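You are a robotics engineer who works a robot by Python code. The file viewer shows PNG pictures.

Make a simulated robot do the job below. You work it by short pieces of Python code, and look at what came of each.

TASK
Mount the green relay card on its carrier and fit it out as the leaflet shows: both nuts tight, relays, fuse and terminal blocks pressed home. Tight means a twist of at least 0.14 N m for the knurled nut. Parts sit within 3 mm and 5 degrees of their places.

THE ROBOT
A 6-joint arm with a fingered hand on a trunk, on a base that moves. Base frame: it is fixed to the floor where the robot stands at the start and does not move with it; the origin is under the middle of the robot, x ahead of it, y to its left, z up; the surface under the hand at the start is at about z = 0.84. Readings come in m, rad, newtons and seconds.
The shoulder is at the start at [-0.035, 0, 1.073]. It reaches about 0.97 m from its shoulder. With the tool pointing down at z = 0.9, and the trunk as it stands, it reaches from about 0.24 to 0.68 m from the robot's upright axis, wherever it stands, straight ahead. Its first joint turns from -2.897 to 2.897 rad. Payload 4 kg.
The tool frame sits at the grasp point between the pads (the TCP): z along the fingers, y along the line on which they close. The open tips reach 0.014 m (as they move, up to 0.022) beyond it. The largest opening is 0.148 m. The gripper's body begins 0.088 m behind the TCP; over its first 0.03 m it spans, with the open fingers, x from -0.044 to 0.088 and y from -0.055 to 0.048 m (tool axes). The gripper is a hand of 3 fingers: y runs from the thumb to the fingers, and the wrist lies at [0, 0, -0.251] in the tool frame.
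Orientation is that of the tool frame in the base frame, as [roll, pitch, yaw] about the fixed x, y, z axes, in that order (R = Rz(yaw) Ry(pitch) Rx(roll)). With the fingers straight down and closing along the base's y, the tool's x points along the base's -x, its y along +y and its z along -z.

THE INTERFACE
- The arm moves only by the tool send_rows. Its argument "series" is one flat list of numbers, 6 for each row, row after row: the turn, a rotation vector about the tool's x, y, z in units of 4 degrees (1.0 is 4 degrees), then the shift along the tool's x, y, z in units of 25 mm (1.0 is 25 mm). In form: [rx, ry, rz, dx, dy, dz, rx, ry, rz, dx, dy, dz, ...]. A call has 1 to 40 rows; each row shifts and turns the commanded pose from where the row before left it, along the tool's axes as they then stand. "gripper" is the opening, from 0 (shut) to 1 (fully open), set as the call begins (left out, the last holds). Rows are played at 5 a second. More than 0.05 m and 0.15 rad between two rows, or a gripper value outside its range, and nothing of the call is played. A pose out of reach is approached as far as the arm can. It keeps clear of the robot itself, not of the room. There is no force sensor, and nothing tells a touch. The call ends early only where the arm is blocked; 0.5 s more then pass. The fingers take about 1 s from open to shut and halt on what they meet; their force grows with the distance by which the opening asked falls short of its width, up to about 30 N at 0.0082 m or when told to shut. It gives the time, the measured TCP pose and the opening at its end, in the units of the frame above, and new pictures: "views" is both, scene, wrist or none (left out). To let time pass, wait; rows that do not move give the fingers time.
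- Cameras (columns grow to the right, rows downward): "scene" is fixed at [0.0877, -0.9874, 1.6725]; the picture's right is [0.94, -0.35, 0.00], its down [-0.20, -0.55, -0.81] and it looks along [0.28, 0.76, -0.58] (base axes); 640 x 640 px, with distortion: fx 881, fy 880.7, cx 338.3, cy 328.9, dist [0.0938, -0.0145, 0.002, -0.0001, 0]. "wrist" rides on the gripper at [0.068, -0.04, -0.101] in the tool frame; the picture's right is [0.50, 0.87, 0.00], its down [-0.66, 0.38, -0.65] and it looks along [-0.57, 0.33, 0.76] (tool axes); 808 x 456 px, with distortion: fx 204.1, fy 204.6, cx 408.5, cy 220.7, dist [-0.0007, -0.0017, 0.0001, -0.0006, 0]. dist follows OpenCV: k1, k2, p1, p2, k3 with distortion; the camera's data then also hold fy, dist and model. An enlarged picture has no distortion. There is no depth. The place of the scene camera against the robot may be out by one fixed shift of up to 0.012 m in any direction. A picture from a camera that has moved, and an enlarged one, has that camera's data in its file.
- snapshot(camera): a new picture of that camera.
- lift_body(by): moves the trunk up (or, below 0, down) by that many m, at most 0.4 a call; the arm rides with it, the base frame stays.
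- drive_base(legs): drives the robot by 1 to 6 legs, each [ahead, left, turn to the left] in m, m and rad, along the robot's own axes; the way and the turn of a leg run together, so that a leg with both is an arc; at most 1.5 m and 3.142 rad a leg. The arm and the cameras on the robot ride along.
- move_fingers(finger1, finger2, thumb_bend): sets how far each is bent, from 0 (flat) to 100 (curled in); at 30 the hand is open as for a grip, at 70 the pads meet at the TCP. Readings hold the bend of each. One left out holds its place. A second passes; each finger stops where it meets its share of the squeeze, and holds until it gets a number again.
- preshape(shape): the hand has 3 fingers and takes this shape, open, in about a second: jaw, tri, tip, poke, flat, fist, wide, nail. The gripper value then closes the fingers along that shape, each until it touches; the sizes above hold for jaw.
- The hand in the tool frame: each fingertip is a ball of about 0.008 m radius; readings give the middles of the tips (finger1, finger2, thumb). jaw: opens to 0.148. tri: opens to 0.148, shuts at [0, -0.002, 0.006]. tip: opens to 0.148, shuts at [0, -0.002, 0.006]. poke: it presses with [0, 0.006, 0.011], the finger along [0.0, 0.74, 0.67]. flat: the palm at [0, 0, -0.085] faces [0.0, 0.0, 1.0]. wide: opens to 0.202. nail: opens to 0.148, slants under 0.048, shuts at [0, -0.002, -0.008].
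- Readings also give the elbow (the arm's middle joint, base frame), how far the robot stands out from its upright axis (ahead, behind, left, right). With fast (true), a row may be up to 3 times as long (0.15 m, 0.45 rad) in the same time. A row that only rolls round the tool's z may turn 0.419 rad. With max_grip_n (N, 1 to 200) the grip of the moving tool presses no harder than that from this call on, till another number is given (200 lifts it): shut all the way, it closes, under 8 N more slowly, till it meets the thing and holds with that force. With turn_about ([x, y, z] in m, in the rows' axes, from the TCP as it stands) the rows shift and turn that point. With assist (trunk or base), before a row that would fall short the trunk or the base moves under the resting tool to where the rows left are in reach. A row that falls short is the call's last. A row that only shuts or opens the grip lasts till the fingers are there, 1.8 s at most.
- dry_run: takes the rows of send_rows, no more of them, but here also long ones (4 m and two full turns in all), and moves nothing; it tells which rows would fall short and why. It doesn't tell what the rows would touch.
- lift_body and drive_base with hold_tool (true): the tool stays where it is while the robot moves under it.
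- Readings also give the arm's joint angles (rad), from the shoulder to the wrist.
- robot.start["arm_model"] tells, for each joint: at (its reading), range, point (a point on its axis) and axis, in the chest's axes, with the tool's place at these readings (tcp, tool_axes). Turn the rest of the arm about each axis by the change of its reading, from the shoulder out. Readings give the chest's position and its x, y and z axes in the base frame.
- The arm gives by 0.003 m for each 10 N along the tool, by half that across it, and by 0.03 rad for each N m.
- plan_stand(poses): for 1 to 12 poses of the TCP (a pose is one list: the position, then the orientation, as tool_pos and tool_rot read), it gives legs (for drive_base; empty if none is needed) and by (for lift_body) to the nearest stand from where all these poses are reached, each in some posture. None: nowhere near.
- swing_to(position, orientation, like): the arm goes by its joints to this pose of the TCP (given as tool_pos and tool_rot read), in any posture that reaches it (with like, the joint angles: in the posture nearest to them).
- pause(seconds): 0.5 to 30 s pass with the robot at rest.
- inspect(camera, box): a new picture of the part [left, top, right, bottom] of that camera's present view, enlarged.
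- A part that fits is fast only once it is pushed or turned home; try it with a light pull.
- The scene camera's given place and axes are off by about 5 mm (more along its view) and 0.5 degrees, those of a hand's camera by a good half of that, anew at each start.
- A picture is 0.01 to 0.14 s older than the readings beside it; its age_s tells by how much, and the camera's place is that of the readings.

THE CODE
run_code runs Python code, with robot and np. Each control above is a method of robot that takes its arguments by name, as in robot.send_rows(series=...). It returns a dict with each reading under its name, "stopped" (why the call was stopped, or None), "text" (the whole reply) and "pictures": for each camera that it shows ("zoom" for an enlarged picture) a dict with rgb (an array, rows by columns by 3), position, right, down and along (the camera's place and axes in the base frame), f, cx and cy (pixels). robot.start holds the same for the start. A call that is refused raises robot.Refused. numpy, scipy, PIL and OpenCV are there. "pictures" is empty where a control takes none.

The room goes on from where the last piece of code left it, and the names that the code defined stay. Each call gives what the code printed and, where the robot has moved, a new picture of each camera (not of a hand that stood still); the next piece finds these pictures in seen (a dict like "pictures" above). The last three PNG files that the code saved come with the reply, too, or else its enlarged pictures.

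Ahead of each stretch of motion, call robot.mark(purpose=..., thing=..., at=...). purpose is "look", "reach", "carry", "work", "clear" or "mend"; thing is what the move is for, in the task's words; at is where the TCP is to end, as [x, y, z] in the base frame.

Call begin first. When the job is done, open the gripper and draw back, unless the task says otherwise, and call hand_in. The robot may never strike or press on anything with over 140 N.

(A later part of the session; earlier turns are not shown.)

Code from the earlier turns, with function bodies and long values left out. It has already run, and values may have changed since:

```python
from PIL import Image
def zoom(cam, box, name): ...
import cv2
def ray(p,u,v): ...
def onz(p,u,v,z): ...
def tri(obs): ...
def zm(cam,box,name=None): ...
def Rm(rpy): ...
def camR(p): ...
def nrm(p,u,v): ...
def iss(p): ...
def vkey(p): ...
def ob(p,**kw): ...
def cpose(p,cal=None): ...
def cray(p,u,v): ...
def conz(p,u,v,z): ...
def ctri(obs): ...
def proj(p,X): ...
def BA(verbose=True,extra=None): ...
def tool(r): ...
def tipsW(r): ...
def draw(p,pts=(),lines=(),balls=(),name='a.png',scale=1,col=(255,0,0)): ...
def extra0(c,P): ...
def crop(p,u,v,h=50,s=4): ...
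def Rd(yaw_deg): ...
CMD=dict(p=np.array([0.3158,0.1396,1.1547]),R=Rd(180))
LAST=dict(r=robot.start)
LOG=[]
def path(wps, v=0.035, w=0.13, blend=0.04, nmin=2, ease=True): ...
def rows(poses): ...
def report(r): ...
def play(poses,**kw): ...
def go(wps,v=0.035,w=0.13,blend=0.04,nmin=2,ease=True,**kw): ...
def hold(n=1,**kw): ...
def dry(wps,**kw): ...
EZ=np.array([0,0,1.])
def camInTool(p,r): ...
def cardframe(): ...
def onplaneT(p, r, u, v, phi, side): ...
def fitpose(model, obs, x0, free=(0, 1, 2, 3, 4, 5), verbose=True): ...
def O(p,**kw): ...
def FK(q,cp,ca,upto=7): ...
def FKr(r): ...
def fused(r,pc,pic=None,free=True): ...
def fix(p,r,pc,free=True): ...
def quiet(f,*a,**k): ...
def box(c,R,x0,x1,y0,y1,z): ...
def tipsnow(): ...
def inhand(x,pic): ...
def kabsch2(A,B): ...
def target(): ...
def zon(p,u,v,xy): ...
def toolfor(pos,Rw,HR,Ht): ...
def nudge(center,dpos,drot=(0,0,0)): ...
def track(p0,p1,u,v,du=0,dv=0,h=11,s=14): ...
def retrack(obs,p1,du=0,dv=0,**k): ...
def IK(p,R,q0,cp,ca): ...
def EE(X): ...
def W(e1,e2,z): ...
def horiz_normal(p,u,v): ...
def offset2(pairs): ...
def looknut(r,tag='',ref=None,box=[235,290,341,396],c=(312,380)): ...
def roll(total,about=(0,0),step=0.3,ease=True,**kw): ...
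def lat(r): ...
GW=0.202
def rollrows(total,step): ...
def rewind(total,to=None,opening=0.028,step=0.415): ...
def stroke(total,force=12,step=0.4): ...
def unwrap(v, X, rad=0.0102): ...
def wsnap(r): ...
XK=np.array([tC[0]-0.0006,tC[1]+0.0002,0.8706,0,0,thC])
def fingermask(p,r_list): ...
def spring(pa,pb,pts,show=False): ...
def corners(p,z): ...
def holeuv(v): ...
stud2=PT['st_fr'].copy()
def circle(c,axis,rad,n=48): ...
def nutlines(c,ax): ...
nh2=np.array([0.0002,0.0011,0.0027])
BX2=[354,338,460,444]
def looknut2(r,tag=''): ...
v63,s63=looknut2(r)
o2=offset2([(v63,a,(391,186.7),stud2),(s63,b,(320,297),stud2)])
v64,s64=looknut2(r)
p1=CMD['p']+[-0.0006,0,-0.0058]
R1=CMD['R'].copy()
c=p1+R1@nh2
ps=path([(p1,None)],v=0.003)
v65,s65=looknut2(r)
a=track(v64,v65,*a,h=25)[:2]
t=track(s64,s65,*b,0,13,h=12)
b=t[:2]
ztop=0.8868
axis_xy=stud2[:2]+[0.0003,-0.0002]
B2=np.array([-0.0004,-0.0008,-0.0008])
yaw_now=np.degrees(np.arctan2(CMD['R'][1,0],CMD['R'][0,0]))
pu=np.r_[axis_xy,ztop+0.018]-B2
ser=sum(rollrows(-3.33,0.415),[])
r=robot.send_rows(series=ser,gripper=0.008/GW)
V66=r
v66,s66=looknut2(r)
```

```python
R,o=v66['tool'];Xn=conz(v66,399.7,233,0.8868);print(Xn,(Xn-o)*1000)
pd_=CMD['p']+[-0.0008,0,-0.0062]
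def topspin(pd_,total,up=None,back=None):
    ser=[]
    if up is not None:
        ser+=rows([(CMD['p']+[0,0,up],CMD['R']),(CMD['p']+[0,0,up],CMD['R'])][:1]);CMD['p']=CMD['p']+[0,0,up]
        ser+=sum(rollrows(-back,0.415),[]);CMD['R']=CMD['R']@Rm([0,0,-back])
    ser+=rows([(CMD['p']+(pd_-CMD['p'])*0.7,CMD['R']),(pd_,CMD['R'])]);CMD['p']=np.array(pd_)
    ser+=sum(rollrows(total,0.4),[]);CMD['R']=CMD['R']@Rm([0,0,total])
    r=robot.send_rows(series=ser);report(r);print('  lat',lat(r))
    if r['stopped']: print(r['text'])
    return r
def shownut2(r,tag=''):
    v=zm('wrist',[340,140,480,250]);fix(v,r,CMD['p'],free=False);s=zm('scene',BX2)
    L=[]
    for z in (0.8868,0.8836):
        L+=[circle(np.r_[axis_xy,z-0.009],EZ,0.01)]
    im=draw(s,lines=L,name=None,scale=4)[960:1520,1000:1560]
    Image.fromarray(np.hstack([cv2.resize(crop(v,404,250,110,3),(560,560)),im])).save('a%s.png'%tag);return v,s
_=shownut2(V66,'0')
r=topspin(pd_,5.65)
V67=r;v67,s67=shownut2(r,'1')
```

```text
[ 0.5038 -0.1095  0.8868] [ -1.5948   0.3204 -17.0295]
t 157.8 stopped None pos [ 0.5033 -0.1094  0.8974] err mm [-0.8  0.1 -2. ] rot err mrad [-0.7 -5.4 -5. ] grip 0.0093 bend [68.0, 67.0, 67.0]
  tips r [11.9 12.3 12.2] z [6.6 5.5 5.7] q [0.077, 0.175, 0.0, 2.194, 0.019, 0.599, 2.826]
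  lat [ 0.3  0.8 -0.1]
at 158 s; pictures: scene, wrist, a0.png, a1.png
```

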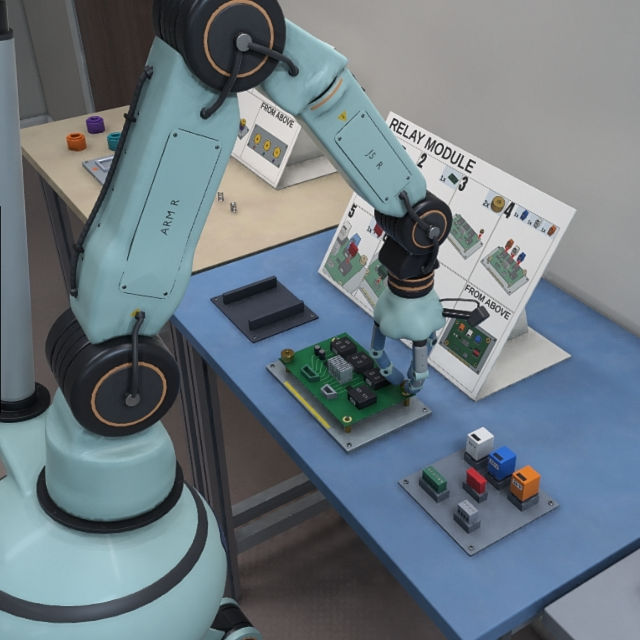

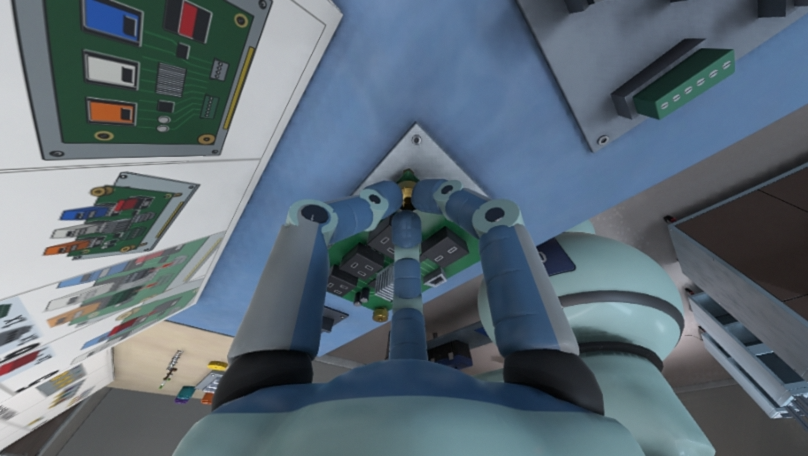

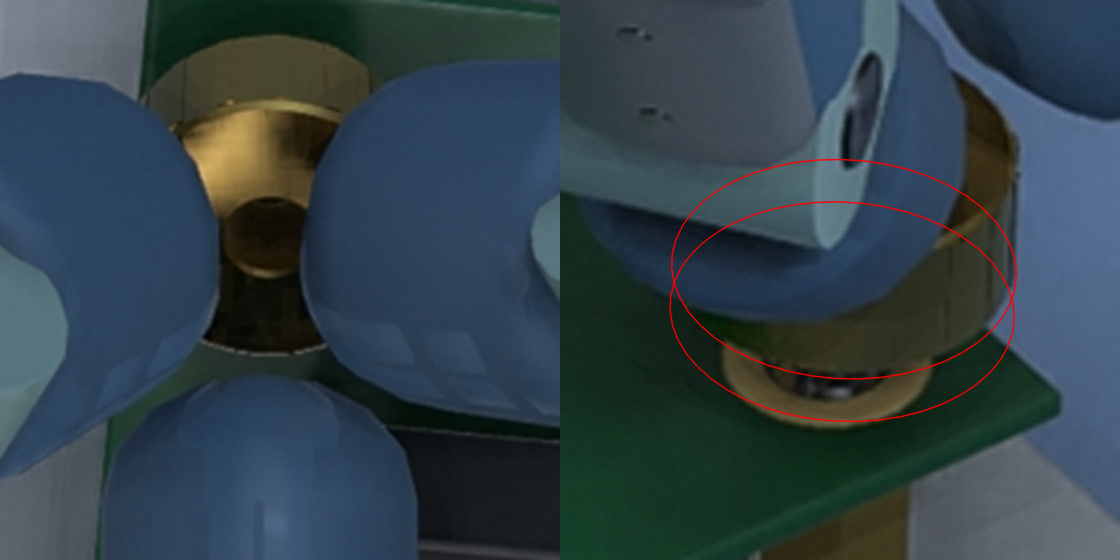

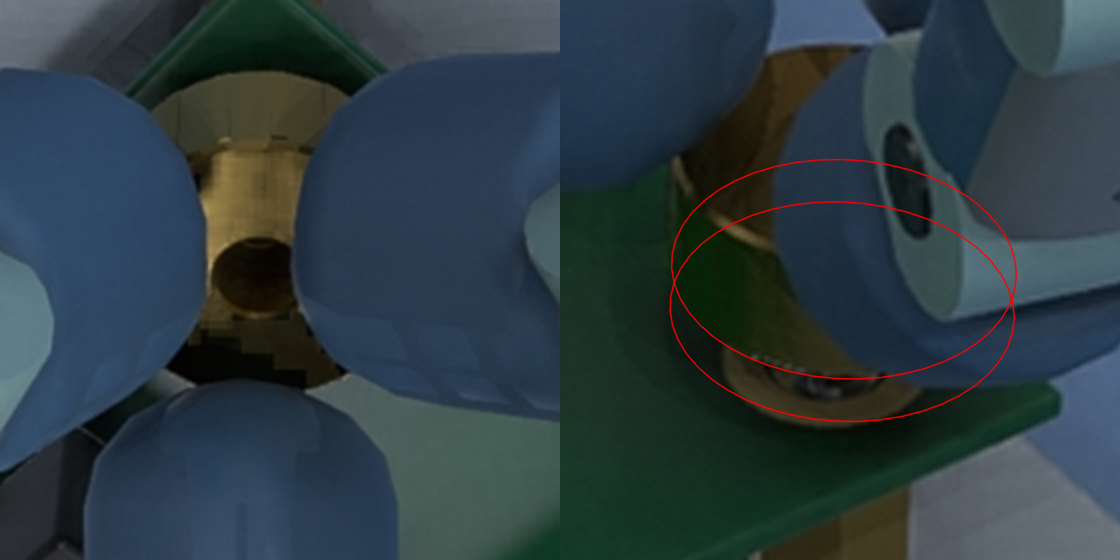

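```python
r=LAST['r'];print({k:v for k,v in r.items() if k not in('pictures','text')})
v,s=shownut2(r,'0')
Image.fromarray(s['rgb']).save('s.png');Image.fromarray(v['rgb']).save('v.png')
print(tipsW(r))
```

```text
{'stopped': None, 'time': 157.8, 'tool_pos': [0.5033, -0.1094, 0.8974], 'tool_rot': [-3.137, -0.003, -1.115], 'grip_width': 0.0093, 'shape': 'wide', 'bend': [68.0, 67.0, 67.0], 'fingertips': [[0.0101, 0.0062, 0.0066], [-0.011, 0.0054, 0.0055], [-0.0001, -0.0122, 0.0057]], 'joint angles': [0.077, 0.175, 0.0, 2.194, 0.019, 0.599, 2.826], 'elbow': [0.2755, -0.1412, 1.4132], "joints allow a turn about the tool's z of": [0.175, -5.76], 'trunk travel left (down, up)': [-0.225, 0.092], 'robot x, y, heading': [0.1492, -0.1645, 0.23], 'stands out': [0.431, 0.302, 0.355, 0.26], 'chest position': [0.0889, -0.1782, 1.0772], 'chest axes': [[0.9598, 0.2247, -0.1685], [-0.228, 0.9737, 0.0], [0.164, 0.0384, 0.9857]]}
[[ 0.5022 -0.1212  0.8908]
 [ 0.4936 -0.1019  0.8918]
 [ 0.5142 -0.1039  0.8918]]
at 158 s; pictures: a0.png, s.png, v.png
```

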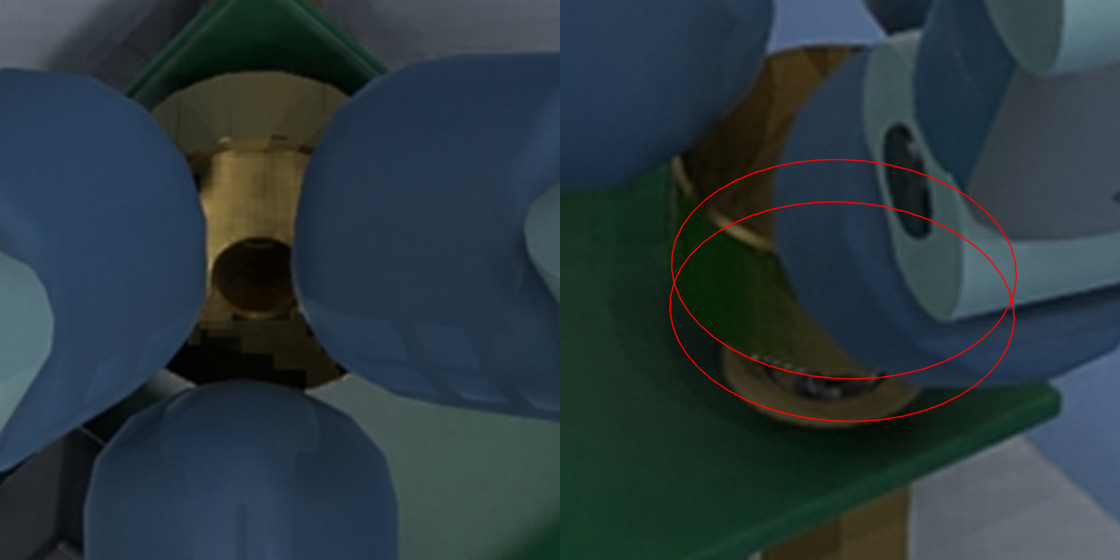

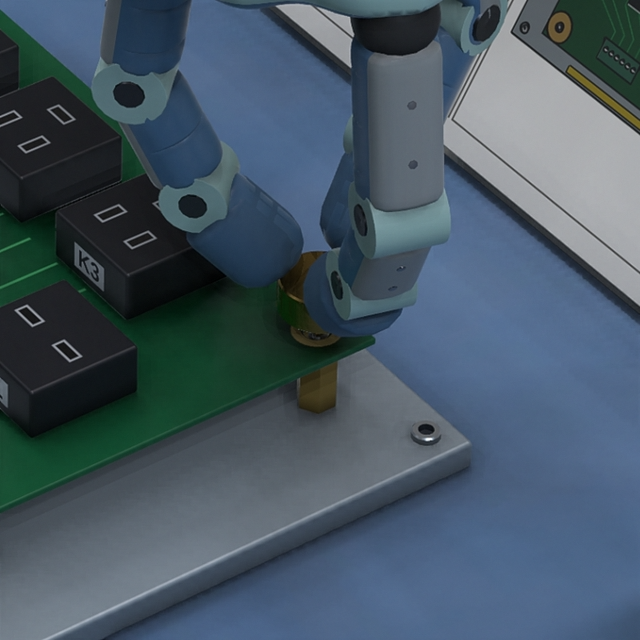

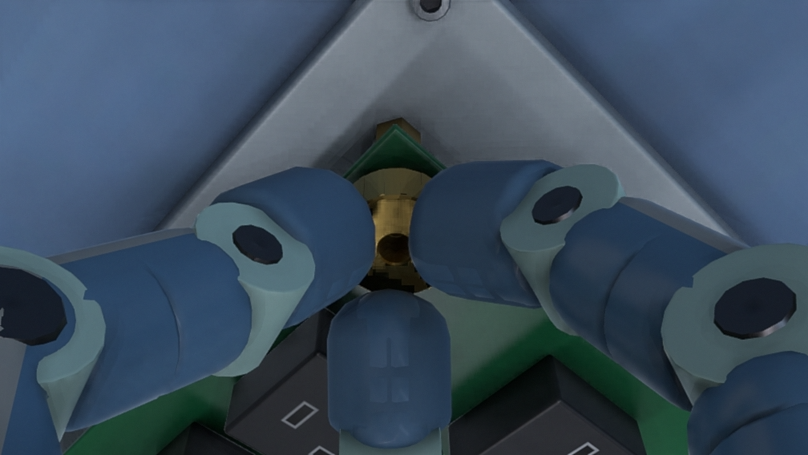

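```python
robot.mark(purpose='work',thing='second knurled nut',at=[0.5045,-0.1103,0.895])
def topset(pd_,up,back):
    ser=rows([(CMD['p']+[0,0,up],CMD['R'])]);CMD['p']=CMD['p']+[0,0,up]
    ser+=sum(rollrows(-back,0.415),[]);CMD['R']=CMD['R']@Rm([0,0,-back])
    ser+=rows([(CMD['p']+(pd_-CMD['p'])*0.7,CMD['R']),(pd_,CMD['R'])]);CMD['p']=np.array(pd_)
    r=robot.send_rows(series=ser);report(r);print('  lat',lat(r))
    if r['stopped']: print(r['text'])
    return r
r=topset(np.array([0.5049,-0.1099,0.8962]),0.004,5.65)
print(tipsW(r))
v,s=shownut2(r,'1')
```

```text
t 161.9 stopped None pos [ 0.503  -0.1116  0.8998] err mm [-1.9 -1.7  3.6] rot err mrad [-4.2 -0.9  1.2] grip 0.0103 bend [69.0, 68.0, 67.0]
  tips r [10.5 11.  12.2] z [4.3 6.  5.7] q [0.077, 0.176, 0.0, 2.192, 0.016, 0.602, -2.827]
  lat [ 1.  -0.1 -0.1]
[[ 0.4955 -0.1191  0.8955]
 [ 0.4991 -0.1013  0.8938]
 [ 0.515  -0.1136  0.8941]]
at 162 s; pictures: scene, wrist, a1.png
```

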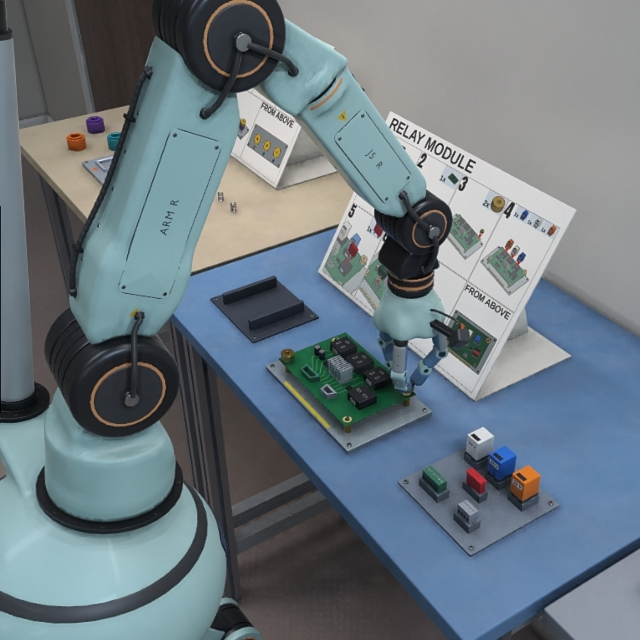

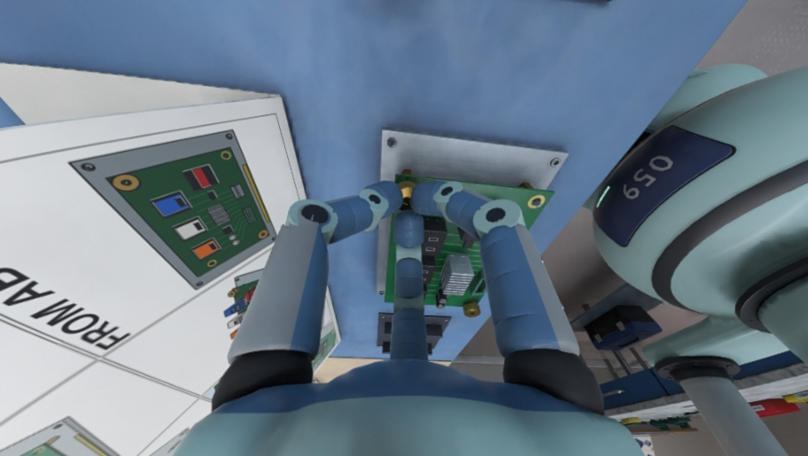

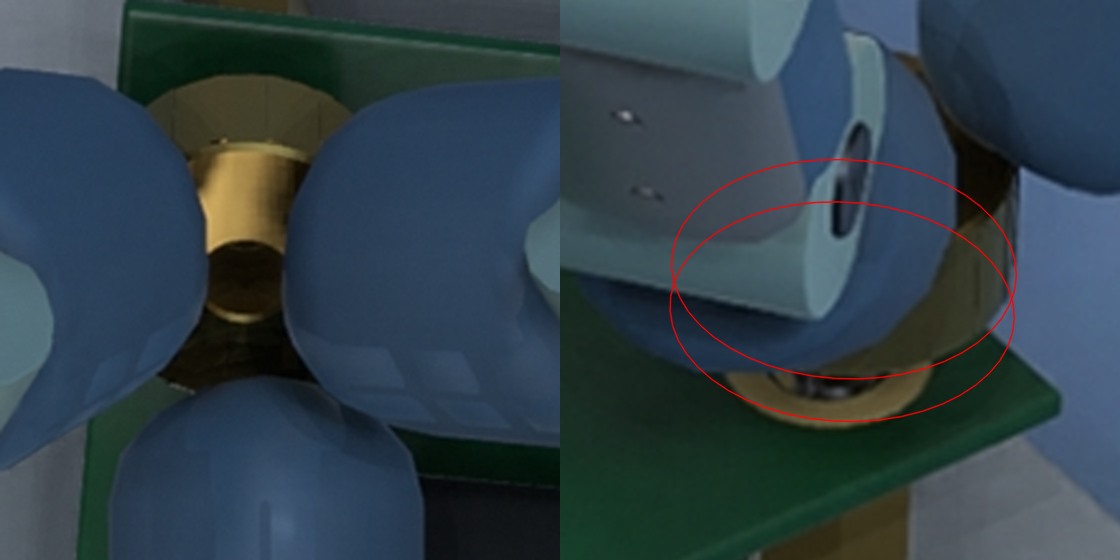

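```python
s0=dict(s);s0['rgb']=np.array(Image.open('s.png').convert('RGB'))
L=[circle(np.r_[axis_xy,z],EZ,0.01) for z in (0.8868,0.8868-0.009)]
a=draw(s0,lines=L,name=None,scale=4)[900:1520,1000:1620]
b=draw(s,lines=L,name=None,scale=4)[900:1520,1000:1620]
Image.fromarray(np.hstack([a,b])).save('a.png')
for c,R_,rr in LOG[-12:]:
    print(rr['time'],c.round(4),rr['tool_pos'],rr['joint angles'],rr['grip_width'],np.round(np.array(rr['fingertips'])[:,2]*1000,1),rr['chest position'])
```

```text
131.9 [0.3722 0.0239 0.8855] [0.3701, 0.024, 0.8852] [-0.445, 0.091, 0.0, 2.428, -0.161, 0.471, 2.014] 0.0403 [4.5 6.  6.1] [0.0886, -0.178, 1.0772]
137.6 [ 0.7889 -0.1393  0.8884] [0.7878, -0.1396, 0.8876] [0.229, 0.873, 0.0, 0.916, 0.148, 1.216, -1.878] 0.0403 [5.2 6.  6.1] [0.0891, -0.1782, 1.0772]
138.9 [ 0.7885 -0.1382  0.859 ] [0.7868, -0.1401, 0.8576] [0.227, 0.908, 0.0, 0.934, 0.152, 1.164, -1.885] 0.0322 [6.1 5.6 5.5] [0.089, -0.1781, 1.0772]
140.4 [ 0.7885 -0.1382  0.8573] [0.7872, -0.1388, 0.8562] [0.227, 0.909, 0.0, 0.934, 0.152, 1.161, -1.885] 0.0168 [4.7 4.7 5.4] [0.089, -0.1781, 1.0772]
141.8 [ 0.7892 -0.1411  0.8793] [0.7878, -0.1417, 0.8801] [0.232, 0.88, 0.0, 0.927, 0.152, 1.199, -1.885] 0.0168 [4.7 4.7 5.4] [0.089, -0.1781, 1.0772]
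145.9 [ 0.5043 -0.1101  0.9024] [0.5039, -0.1106, 0.9013] [0.087, 0.148, 0.0, 2.232, 0.047, 0.543, -0.175] 0.0172 [4.7 4.7 5.4] [0.089, -0.1781, 1.0772]
147.1 [ 0.5047 -0.1104  0.8939] [0.5049, -0.1112, 0.893] [0.089, 0.169, 0.0, 2.234, 0.049, 0.518, -0.18] 0.0167 [4.7 5.4 5.4] [0.089, -0.1781, 1.0772]
149.7 [ 0.504  -0.1096  0.8881] [0.5033, -0.1114, 0.8876] [0.059, 0.18, 0.0, 2.236, -0.042, 0.51, 0.571] 0.016 [5.  6.2 5.4] [0.0887, -0.1784, 1.0772]
151.8 [ 0.5049 -0.1095  0.9056] [0.5062, -0.1095, 0.9036] [0.079, 0.168, 0.0, 2.183, 0.023, 0.623, 0.496] 0.0258 [5.9 6.2 5.6] [0.0891, -0.1781, 1.0772]
154.0 [ 0.5049 -0.1095  0.9056] [0.5059, -0.1095, 0.9036] [0.08, 0.168, 0.0, 2.185, 0.028, 0.621, -2.841] 0.0084 [6.6 6.1 5.7] [0.089, -0.1781, 1.0772]
157.8 [ 0.5041 -0.1095  0.8994] [0.5033, -0.1094, 0.8974] [0.077, 0.175, 0.0, 2.194, 0.019, 0.599, 2.826] 0.0093 [6.6 5.5 5.7] [0.0889, -0.1782, 1.0772]
161.9 [ 0.5049 -0.1099  0.8962] [0.503, -0.1116, 0.8998] [0.077, 0.176, 0.0, 2.192, 0.016, 0.602, -2.827] 0.0103 [4.3 6.  5.7] [0.0874, -0.1775, 1.0766]
at 162 s; pictures: a.png
```

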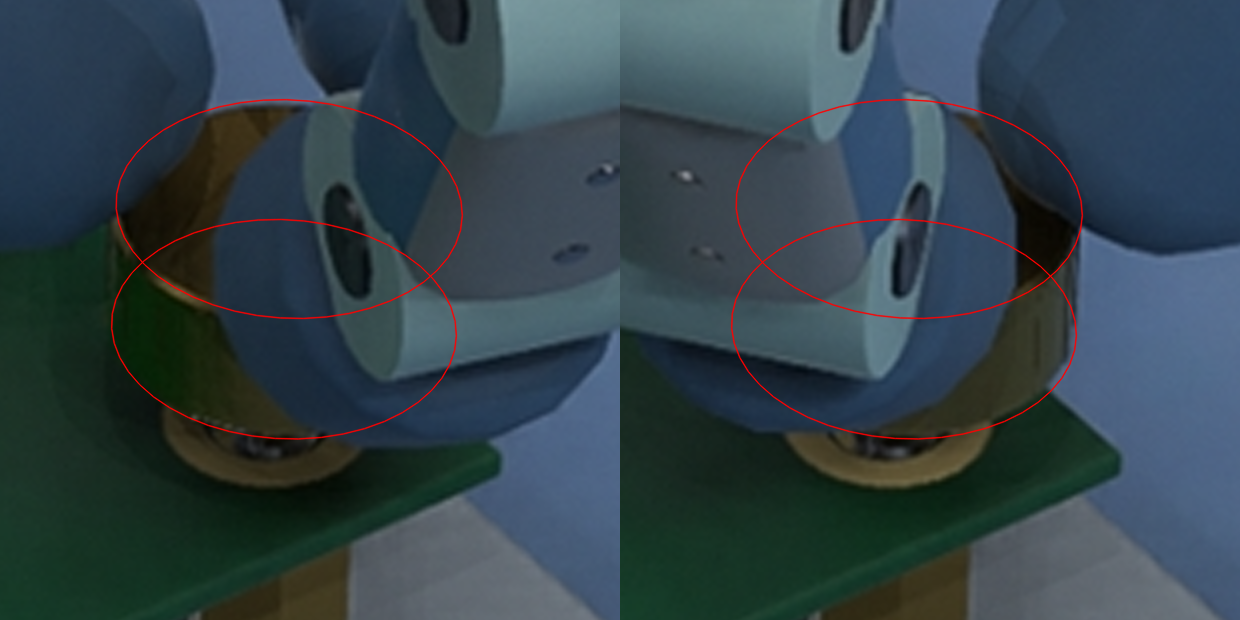

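```python
ser=sum(rollrows(5.65,0.4),[]);CMD['R']=CMD['R']@Rm([0,0,5.65])
r=robot.send_rows(series=ser);report(r);print(lat(r),r['chest position'])
v,s=shownut2(r,'2')
L=[circle(np.r_[axis_xy,z],EZ,0.01) for z in (0.8868,0.8868-0.009)]
b=draw(s,lines=L,name=None,scale=4)[900:1520,1000:1620]
Image.fromarray(np.hstack([a,b])).save('a.png')
```

```text
t 165.6 stopped None pos [ 0.5057 -0.111   0.8996] err mm [ 0.8 -1.1  3.4] rot err mrad [-0.2 -6.3  4. ] grip 0.0087 bend [68.0, 68.0, 68.0]
  tips r [11.6 12.9 12.2] z [5.4 5.7 5.7] q [0.079, 0.178, 0.0, 2.187, 0.021, 0.606, 2.813]
[ 0.5  0.7 -0.1] [0.0877, -0.1773, 1.0766]
at 166 s; pictures: scene, wrist, a2.png, a.png
```

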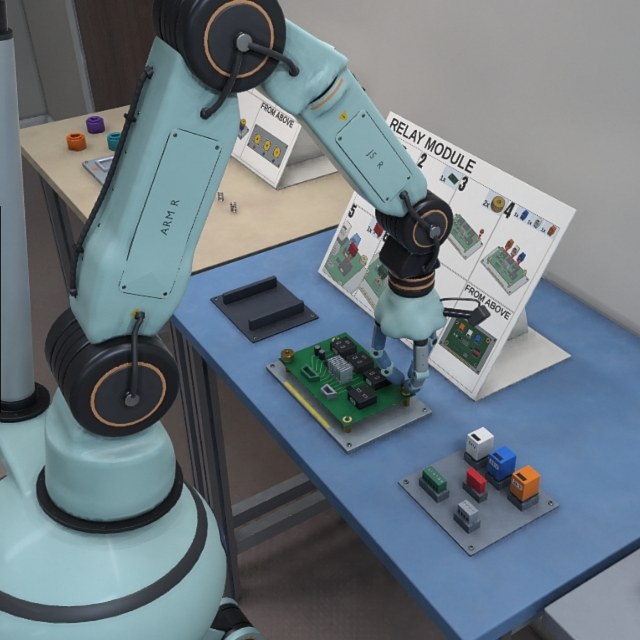

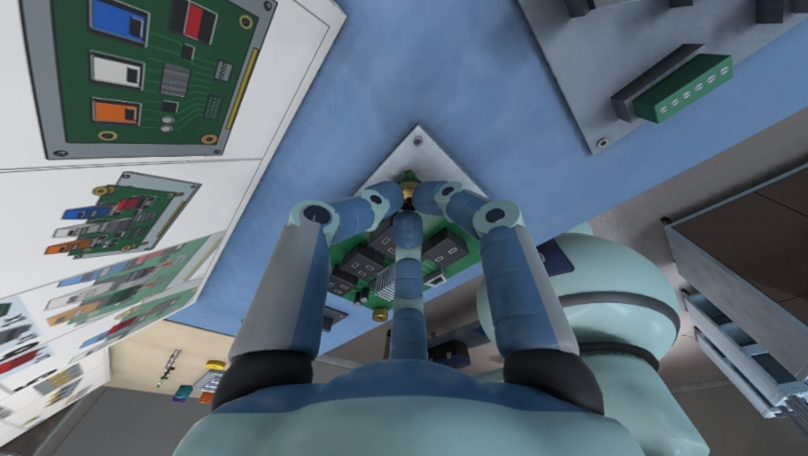

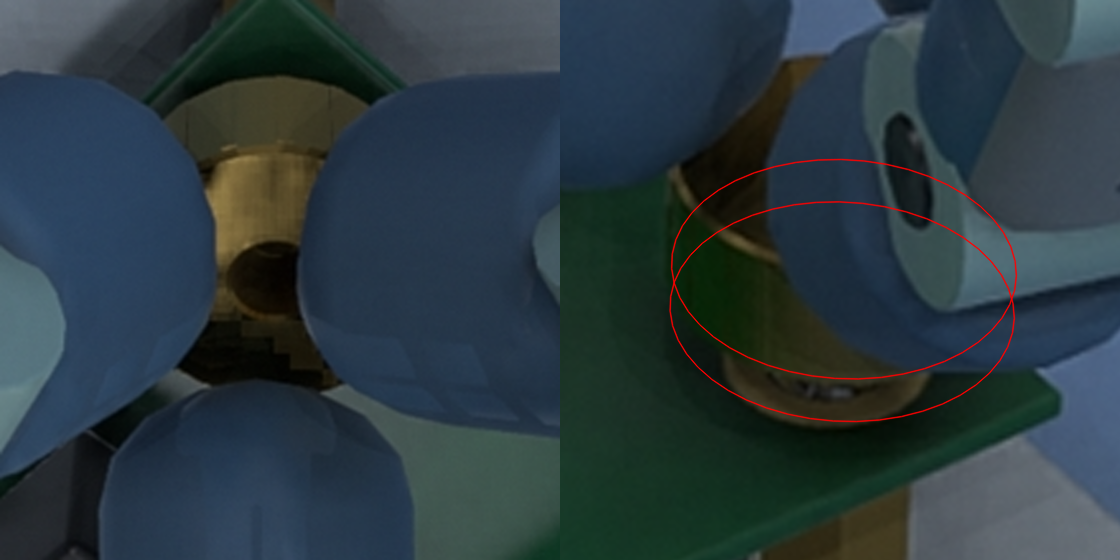

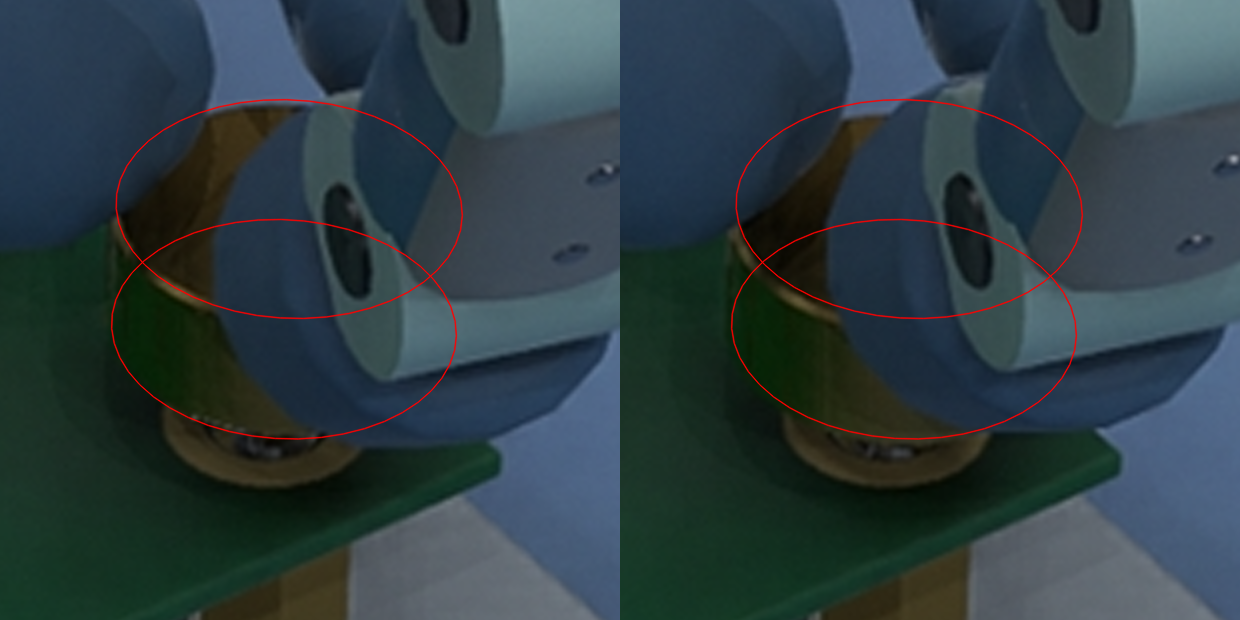

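```python
def toprim(s,zs=(0.8868,0.8837)):
    L=[circle(np.r_[axis_xy,z],EZ,0.01) for z in zs]
    return draw(s,lines=L,name=None,scale=4)[900:1520,1000:1620]
ims=[]
for k,zc in enumerate((0.8962,0.8957)):
    r=topspin(np.array([0.5047,-0.1099,zc]),5.65,up=0.9025-CMD['p'][2],back=5.65)
    print(r['chest position'])
    s=zm('scene',BX2);ims.append(toprim(s))
    if r['stopped']: break
Image.fromarray(np.hstack(ims)).save('a.png')
```

```text
t 172.7 stopped None pos [ 0.5043 -0.1111  0.8969] err mm [-0.4 -1.2  0.7] rot err mrad [ 5.6 -4.6 -0. ] grip 0.0087 bend [68.0, 67.0, 68.0]
  tips r [11.6 12.8 12.2] z [5.6 5.8 5.7] q [0.082, 0.18, 0.0, 2.194, 0.03, 0.595, 2.805]
  lat [-1.5 -0.4 -0.1]
[0.0879, -0.1774, 1.0766]
t 179.8 stopped None pos [ 0.5044 -0.1109  0.8969] err mm [-0.3 -1.   1.2] rot err mrad [3.3 6.8 0. ] grip 0.0077 bend [68.0, 68.0, 68.0]
  tips r [12.8 12.4 12.2] z [6.6 5.9 5.7] q [0.082, 0.185, 0.0, 2.185, 0.03, 0.607, 2.805]
  lat [-0.2 -0.1 -0.1]
[0.0876, -0.1775, 1.0766]
at 180 s; pictures: scene, wrist, a.png
```

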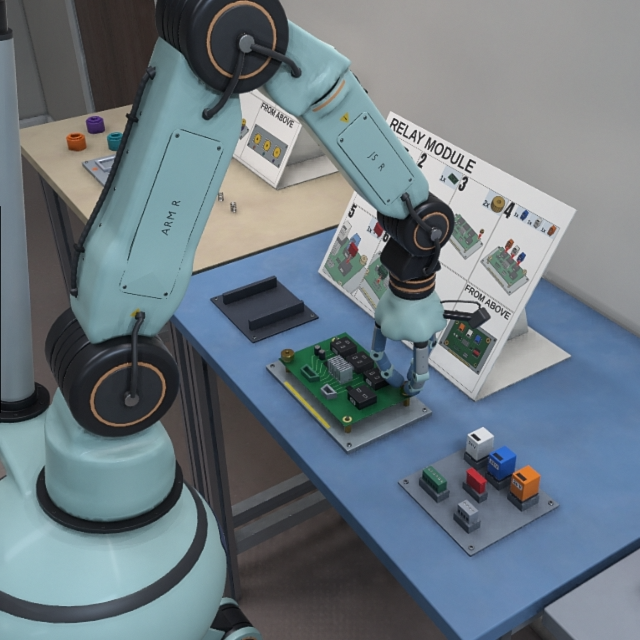

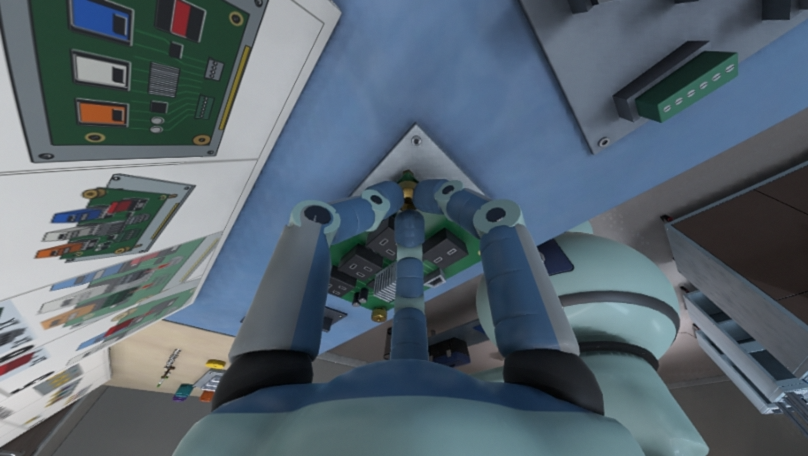

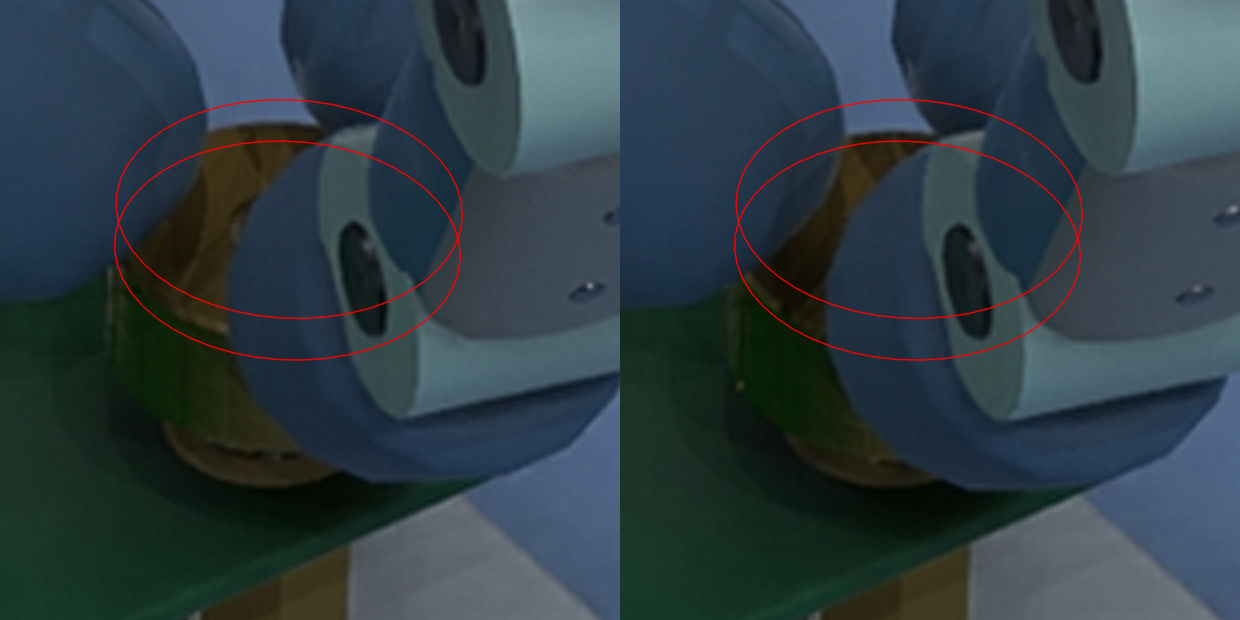

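```python
r=topspin(np.array([0.5047,-0.1099,0.8950]),5.65,up=0.9015-CMD['p'][2],back=5.65)
print(r['chest position'])
s=zm('scene',BX2);ims=[ims[-1],toprim(s)]
Image.fromarray(np.hstack(ims)).save('a.png')
print(np.degrees(r['tool_rot'][2]))
```

```text
t 186.9 stopped None pos [ 0.504  -0.109   0.8984] err mm [-0.7  0.9  3.4] rot err mrad [-1.1 -4.6  2. ] grip 0.0081 bend [68.0, 68.0, 68.0]
  tips r [11.8 11.5 13.1] z [6.7 6.2 5.9] q [0.079, 0.18, 0.0, 2.19, 0.023, 0.6, 2.812]
  lat [ 0.  -1.9 -0.1]
[0.0874, -0.1775, 1.0766]
-63.48372370049522
at 187 s; pictures: scene, wrist, a.png
```

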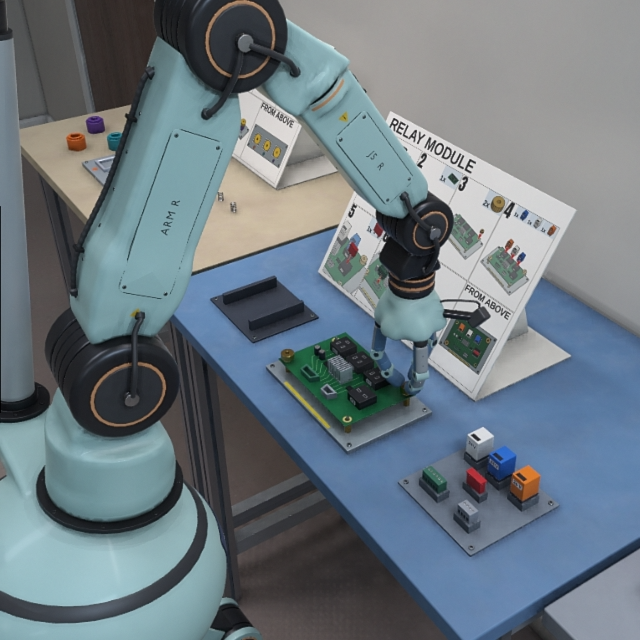

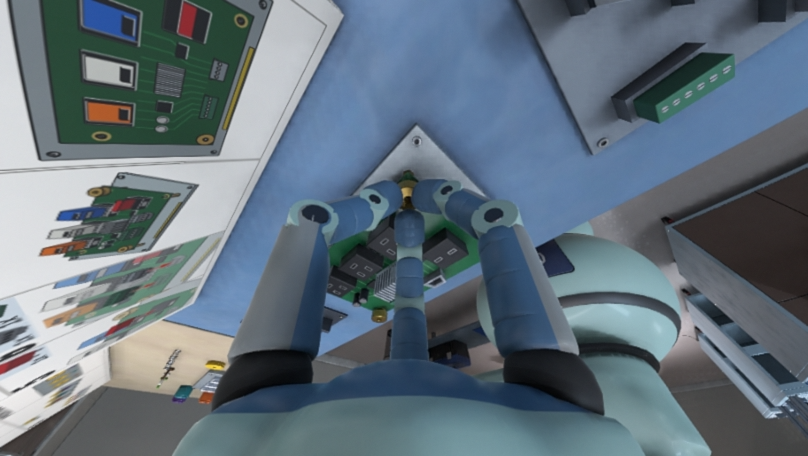

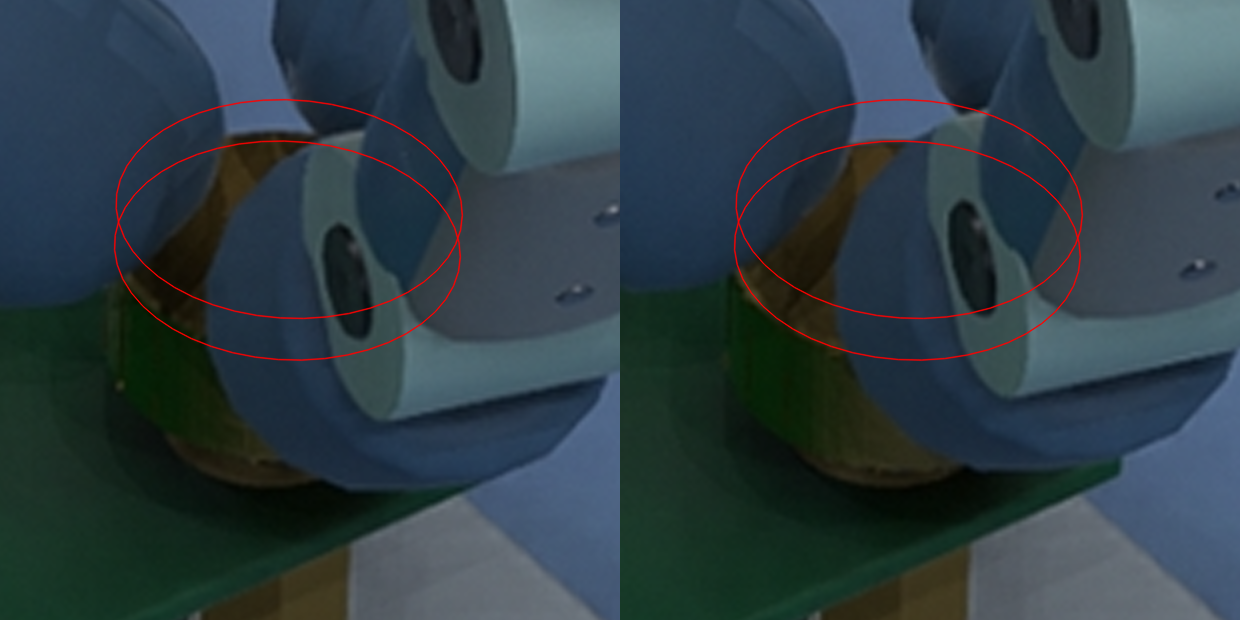

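```python
r=topspin(np.array([0.5047,-0.1099,0.8946]),4.56,up=0.9012-CMD['p'][2],back=5.65)
print(r['chest position'])
s=zm('scene',BX2);ims=[ims[-1],toprim(s)]
Image.fromarray(np.hstack(ims)).save('a.png')
print(np.degrees(r['tool_rot'][2]))
```

```text
t 193.6 stopped None pos [ 0.5043 -0.1104  0.8966] err mm [-0.4 -0.5  2. ] rot err mrad [-2.6 -1.   7. ] grip 0.0071 bend [68.0, 68.0, 68.0]
  tips r [12.2 12.2 10.6] z [5.8 6.1 5.7] q [0.079, 0.183, 0.0, 2.192, 0.017, 0.595, 1.723]
  lat [-0.5 -0.5 -0.3]
[0.0878, -0.1776, 1.0766]
-0.7448451336700702
at 194 s; pictures: scene, wrist, a.png
```

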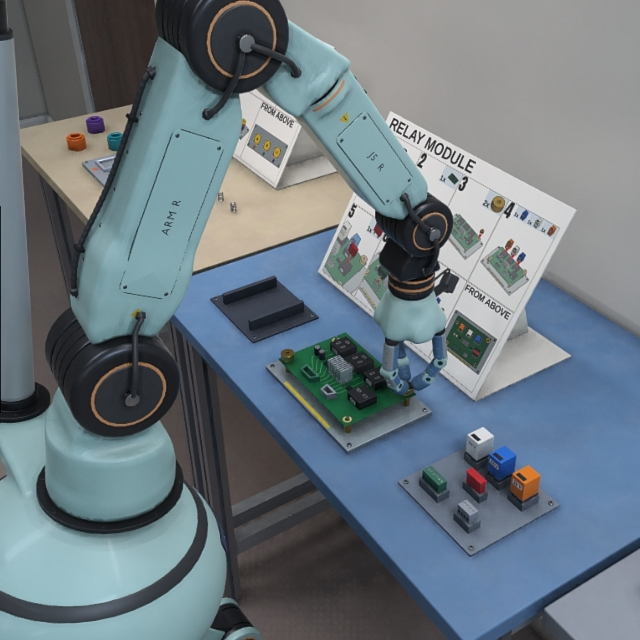

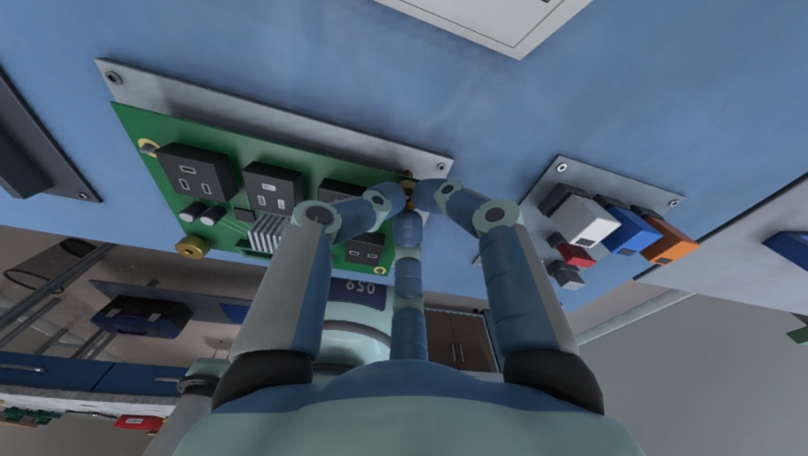

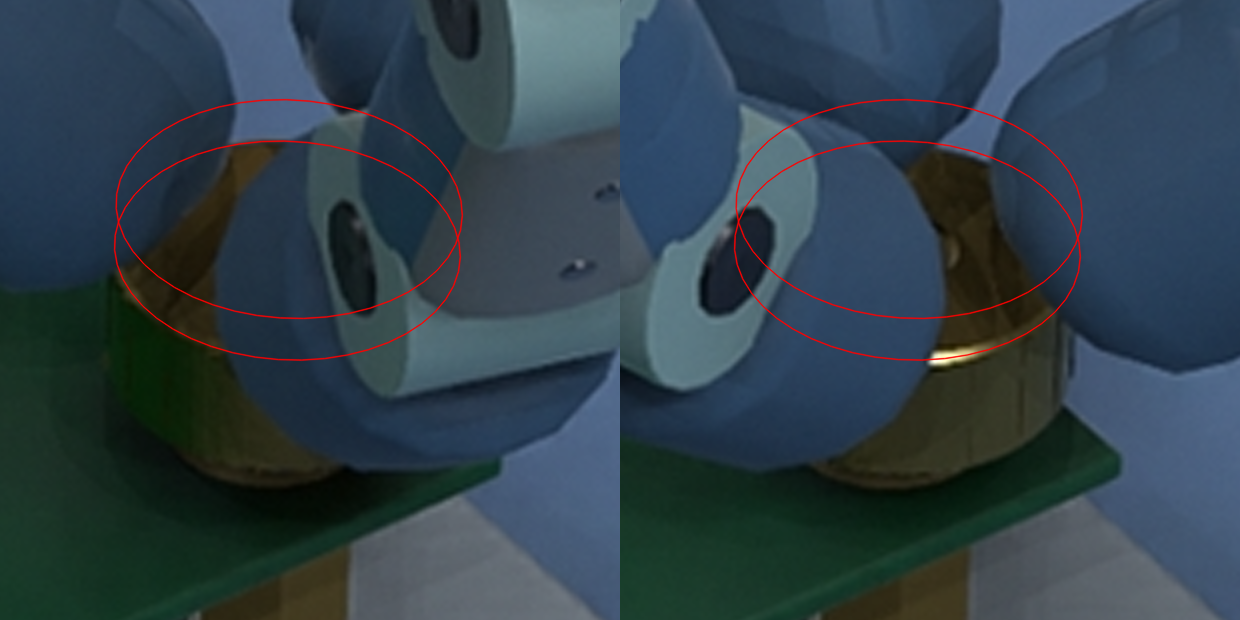

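```python
v0=zm('wrist',[370,160,450,205])
r=roll(1.09,step=0.35);print(lat(r))
v1=zm('wrist',[370,160,450,205])
s=zm('scene',BX2);ims=[ims[-2],toprim(s)]
Image.fromarray(np.hstack(ims)).save('a.png')
Image.fromarray(np.clip(np.vstack([v0['rgb'],v1['rgb']]).astype(float)*1.8,0,255).astype(np.uint8)).save('b.png')
```

```text
t 195.3 stopped None pos [ 0.5039 -0.11    0.8962] err mm [-0.8 -0.1  1.6] rot err mrad [0.2 1.9 6. ] grip 0.0095 bend [68.0, 68.0, 68.0]
  tips r [11.7 12.5 12.5] z [4.7 6.1 6.4] q [0.08, 0.185, 0.0, 2.19, 0.026, 0.599, 2.806]
[ 0.6  0.3 -0.1]
at 195 s; pictures: scene, wrist, a.png, b.png
```

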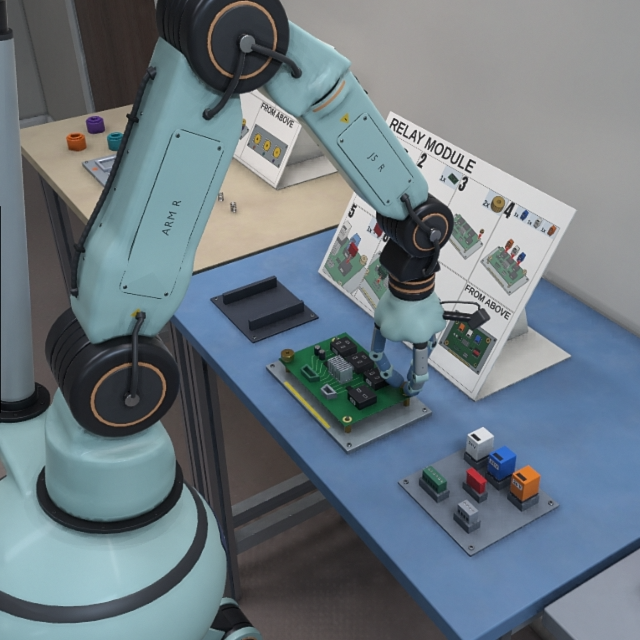

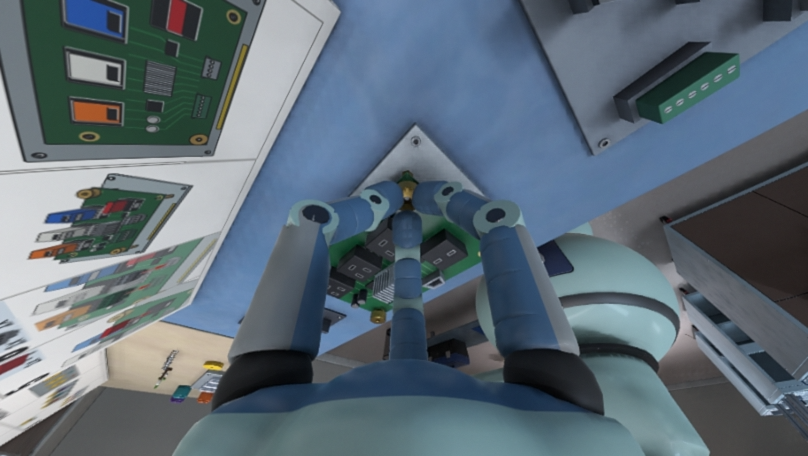

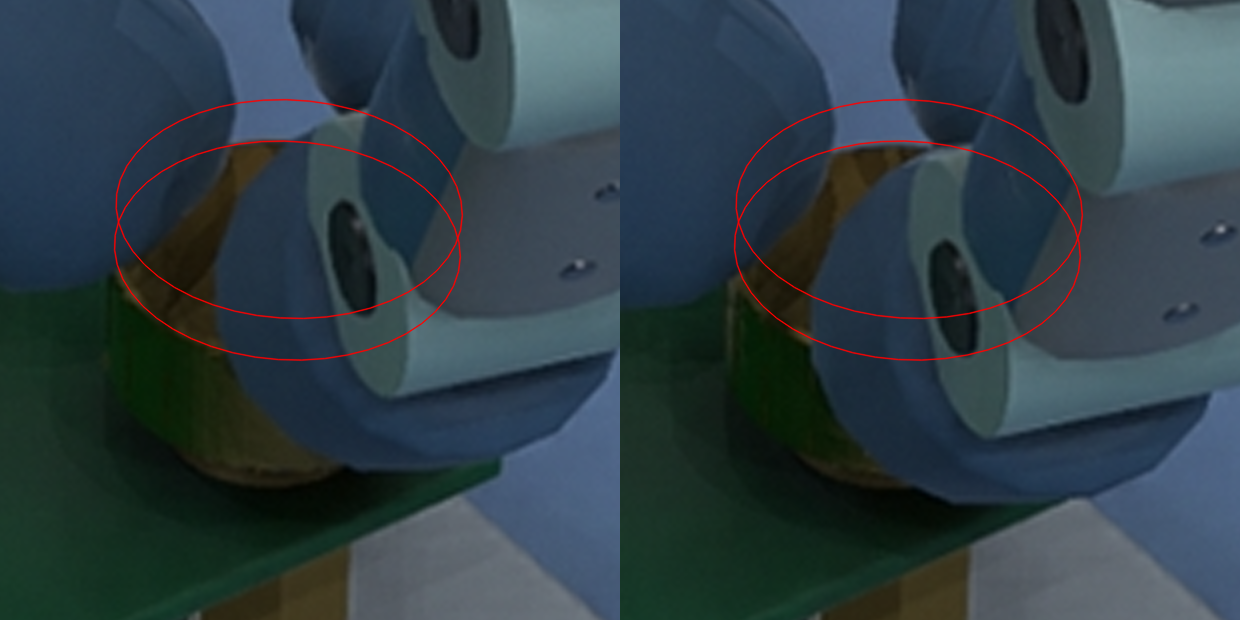

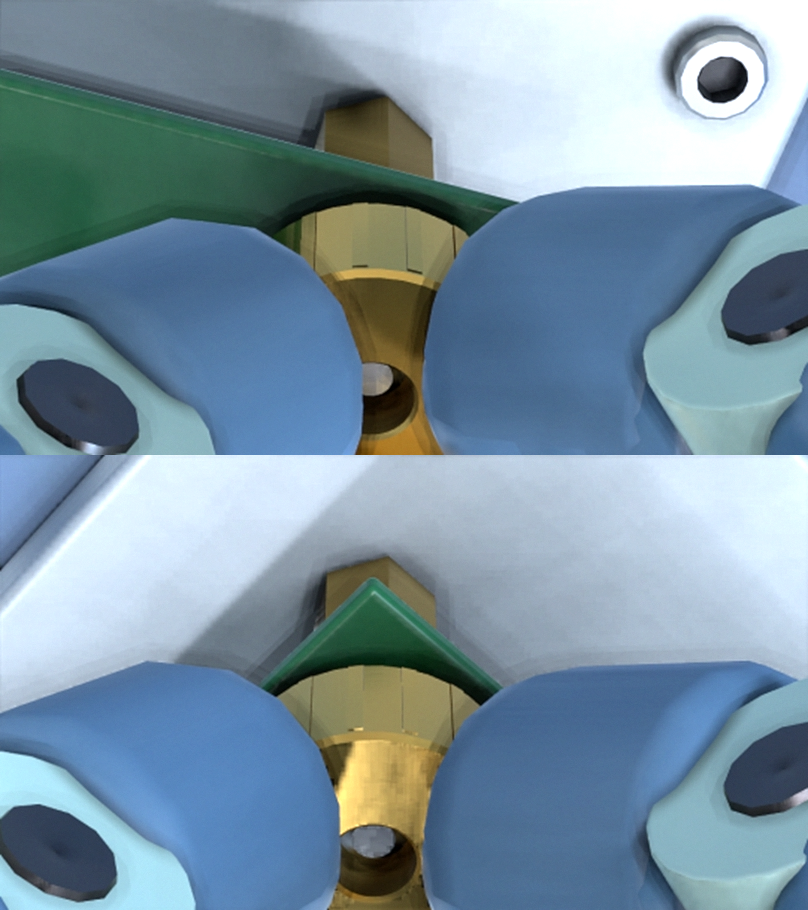

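```python
A_=ims[0].astype(float);B_=ims[1].astype(float)
def prof(im,x0,x1,y0,y1): return im[y0:y1,x0:x1].mean(1)
for nm,(x0,x1,y0,y1) in dict(far=(240,262,125,165),lowleft=(135,150,410,455),low2=(165,180,430,475)).items():
    for im in (A_,B_):
        p=prof(im,x0,x1,y0,y1);print(nm,np.round(p[::2,2]).astype(int) if nm=='far' else np.round(p[::2,2]).astype(int))
# first nut with the same camera, same overlay
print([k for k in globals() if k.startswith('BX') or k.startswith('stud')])
print(stud2,axis_xy,XK)
```

```text
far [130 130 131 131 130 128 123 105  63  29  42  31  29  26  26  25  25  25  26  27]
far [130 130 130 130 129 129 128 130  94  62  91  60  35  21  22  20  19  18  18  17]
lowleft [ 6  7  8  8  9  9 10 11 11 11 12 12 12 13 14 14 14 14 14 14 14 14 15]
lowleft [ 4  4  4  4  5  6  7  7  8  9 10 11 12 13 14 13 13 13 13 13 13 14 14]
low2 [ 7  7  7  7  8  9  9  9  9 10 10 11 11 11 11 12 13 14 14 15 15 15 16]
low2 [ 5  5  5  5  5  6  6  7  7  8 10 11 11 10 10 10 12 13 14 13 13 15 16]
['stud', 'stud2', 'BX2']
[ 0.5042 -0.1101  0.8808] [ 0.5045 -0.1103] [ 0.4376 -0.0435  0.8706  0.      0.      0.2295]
at 195 s; pictures: none, as the robot has not moved
```

```python
pg2=np.array([0.5050,-0.1099,0.8858])
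robot.mark(purpose='work',thing='second knurled nut',at=list(pg2))
ser=rows([(CMD['p']+[0,0,0.006],CMD['R'])]);CMD['p']=CMD['p']+[0,0,0.006]
ser+=sum(rollrows(-1.06,0.415),[]);CMD['R']=CMD['R']@Rm([0,0,-1.06])
ps=[(CMD['p']+(pg2-CMD['p'])*u,CMD['R']) for u in (0.4,0.8,1)]
ser+=rows(ps);CMD['p']=pg2.copy()
r=robot.send_rows(series=ser,gripper=0.028/GW);report(r);print(np.degrees(r['tool_rot'][2]),r['chest position'])
v,s=shownut2(r,'3')
```

```text
t 197.2 stopped None pos [ 0.5028 -0.1098  0.8847] err mm [-2.2  0.1 -1.1] rot err mrad [-4.5  1.2 -5. ] grip 0.0275 bend [63.0, 62.0, 63.0]
  tips r [21.3 21.  22.1] z [6.  6.6 6.3] q [0.077, 0.208, 0.0, 2.196, 0.019, 0.571, 1.763]
-3.1512678732195276 [0.0888, -0.1774, 1.0777]
at 197 s; pictures: scene, wrist, a3.png
```

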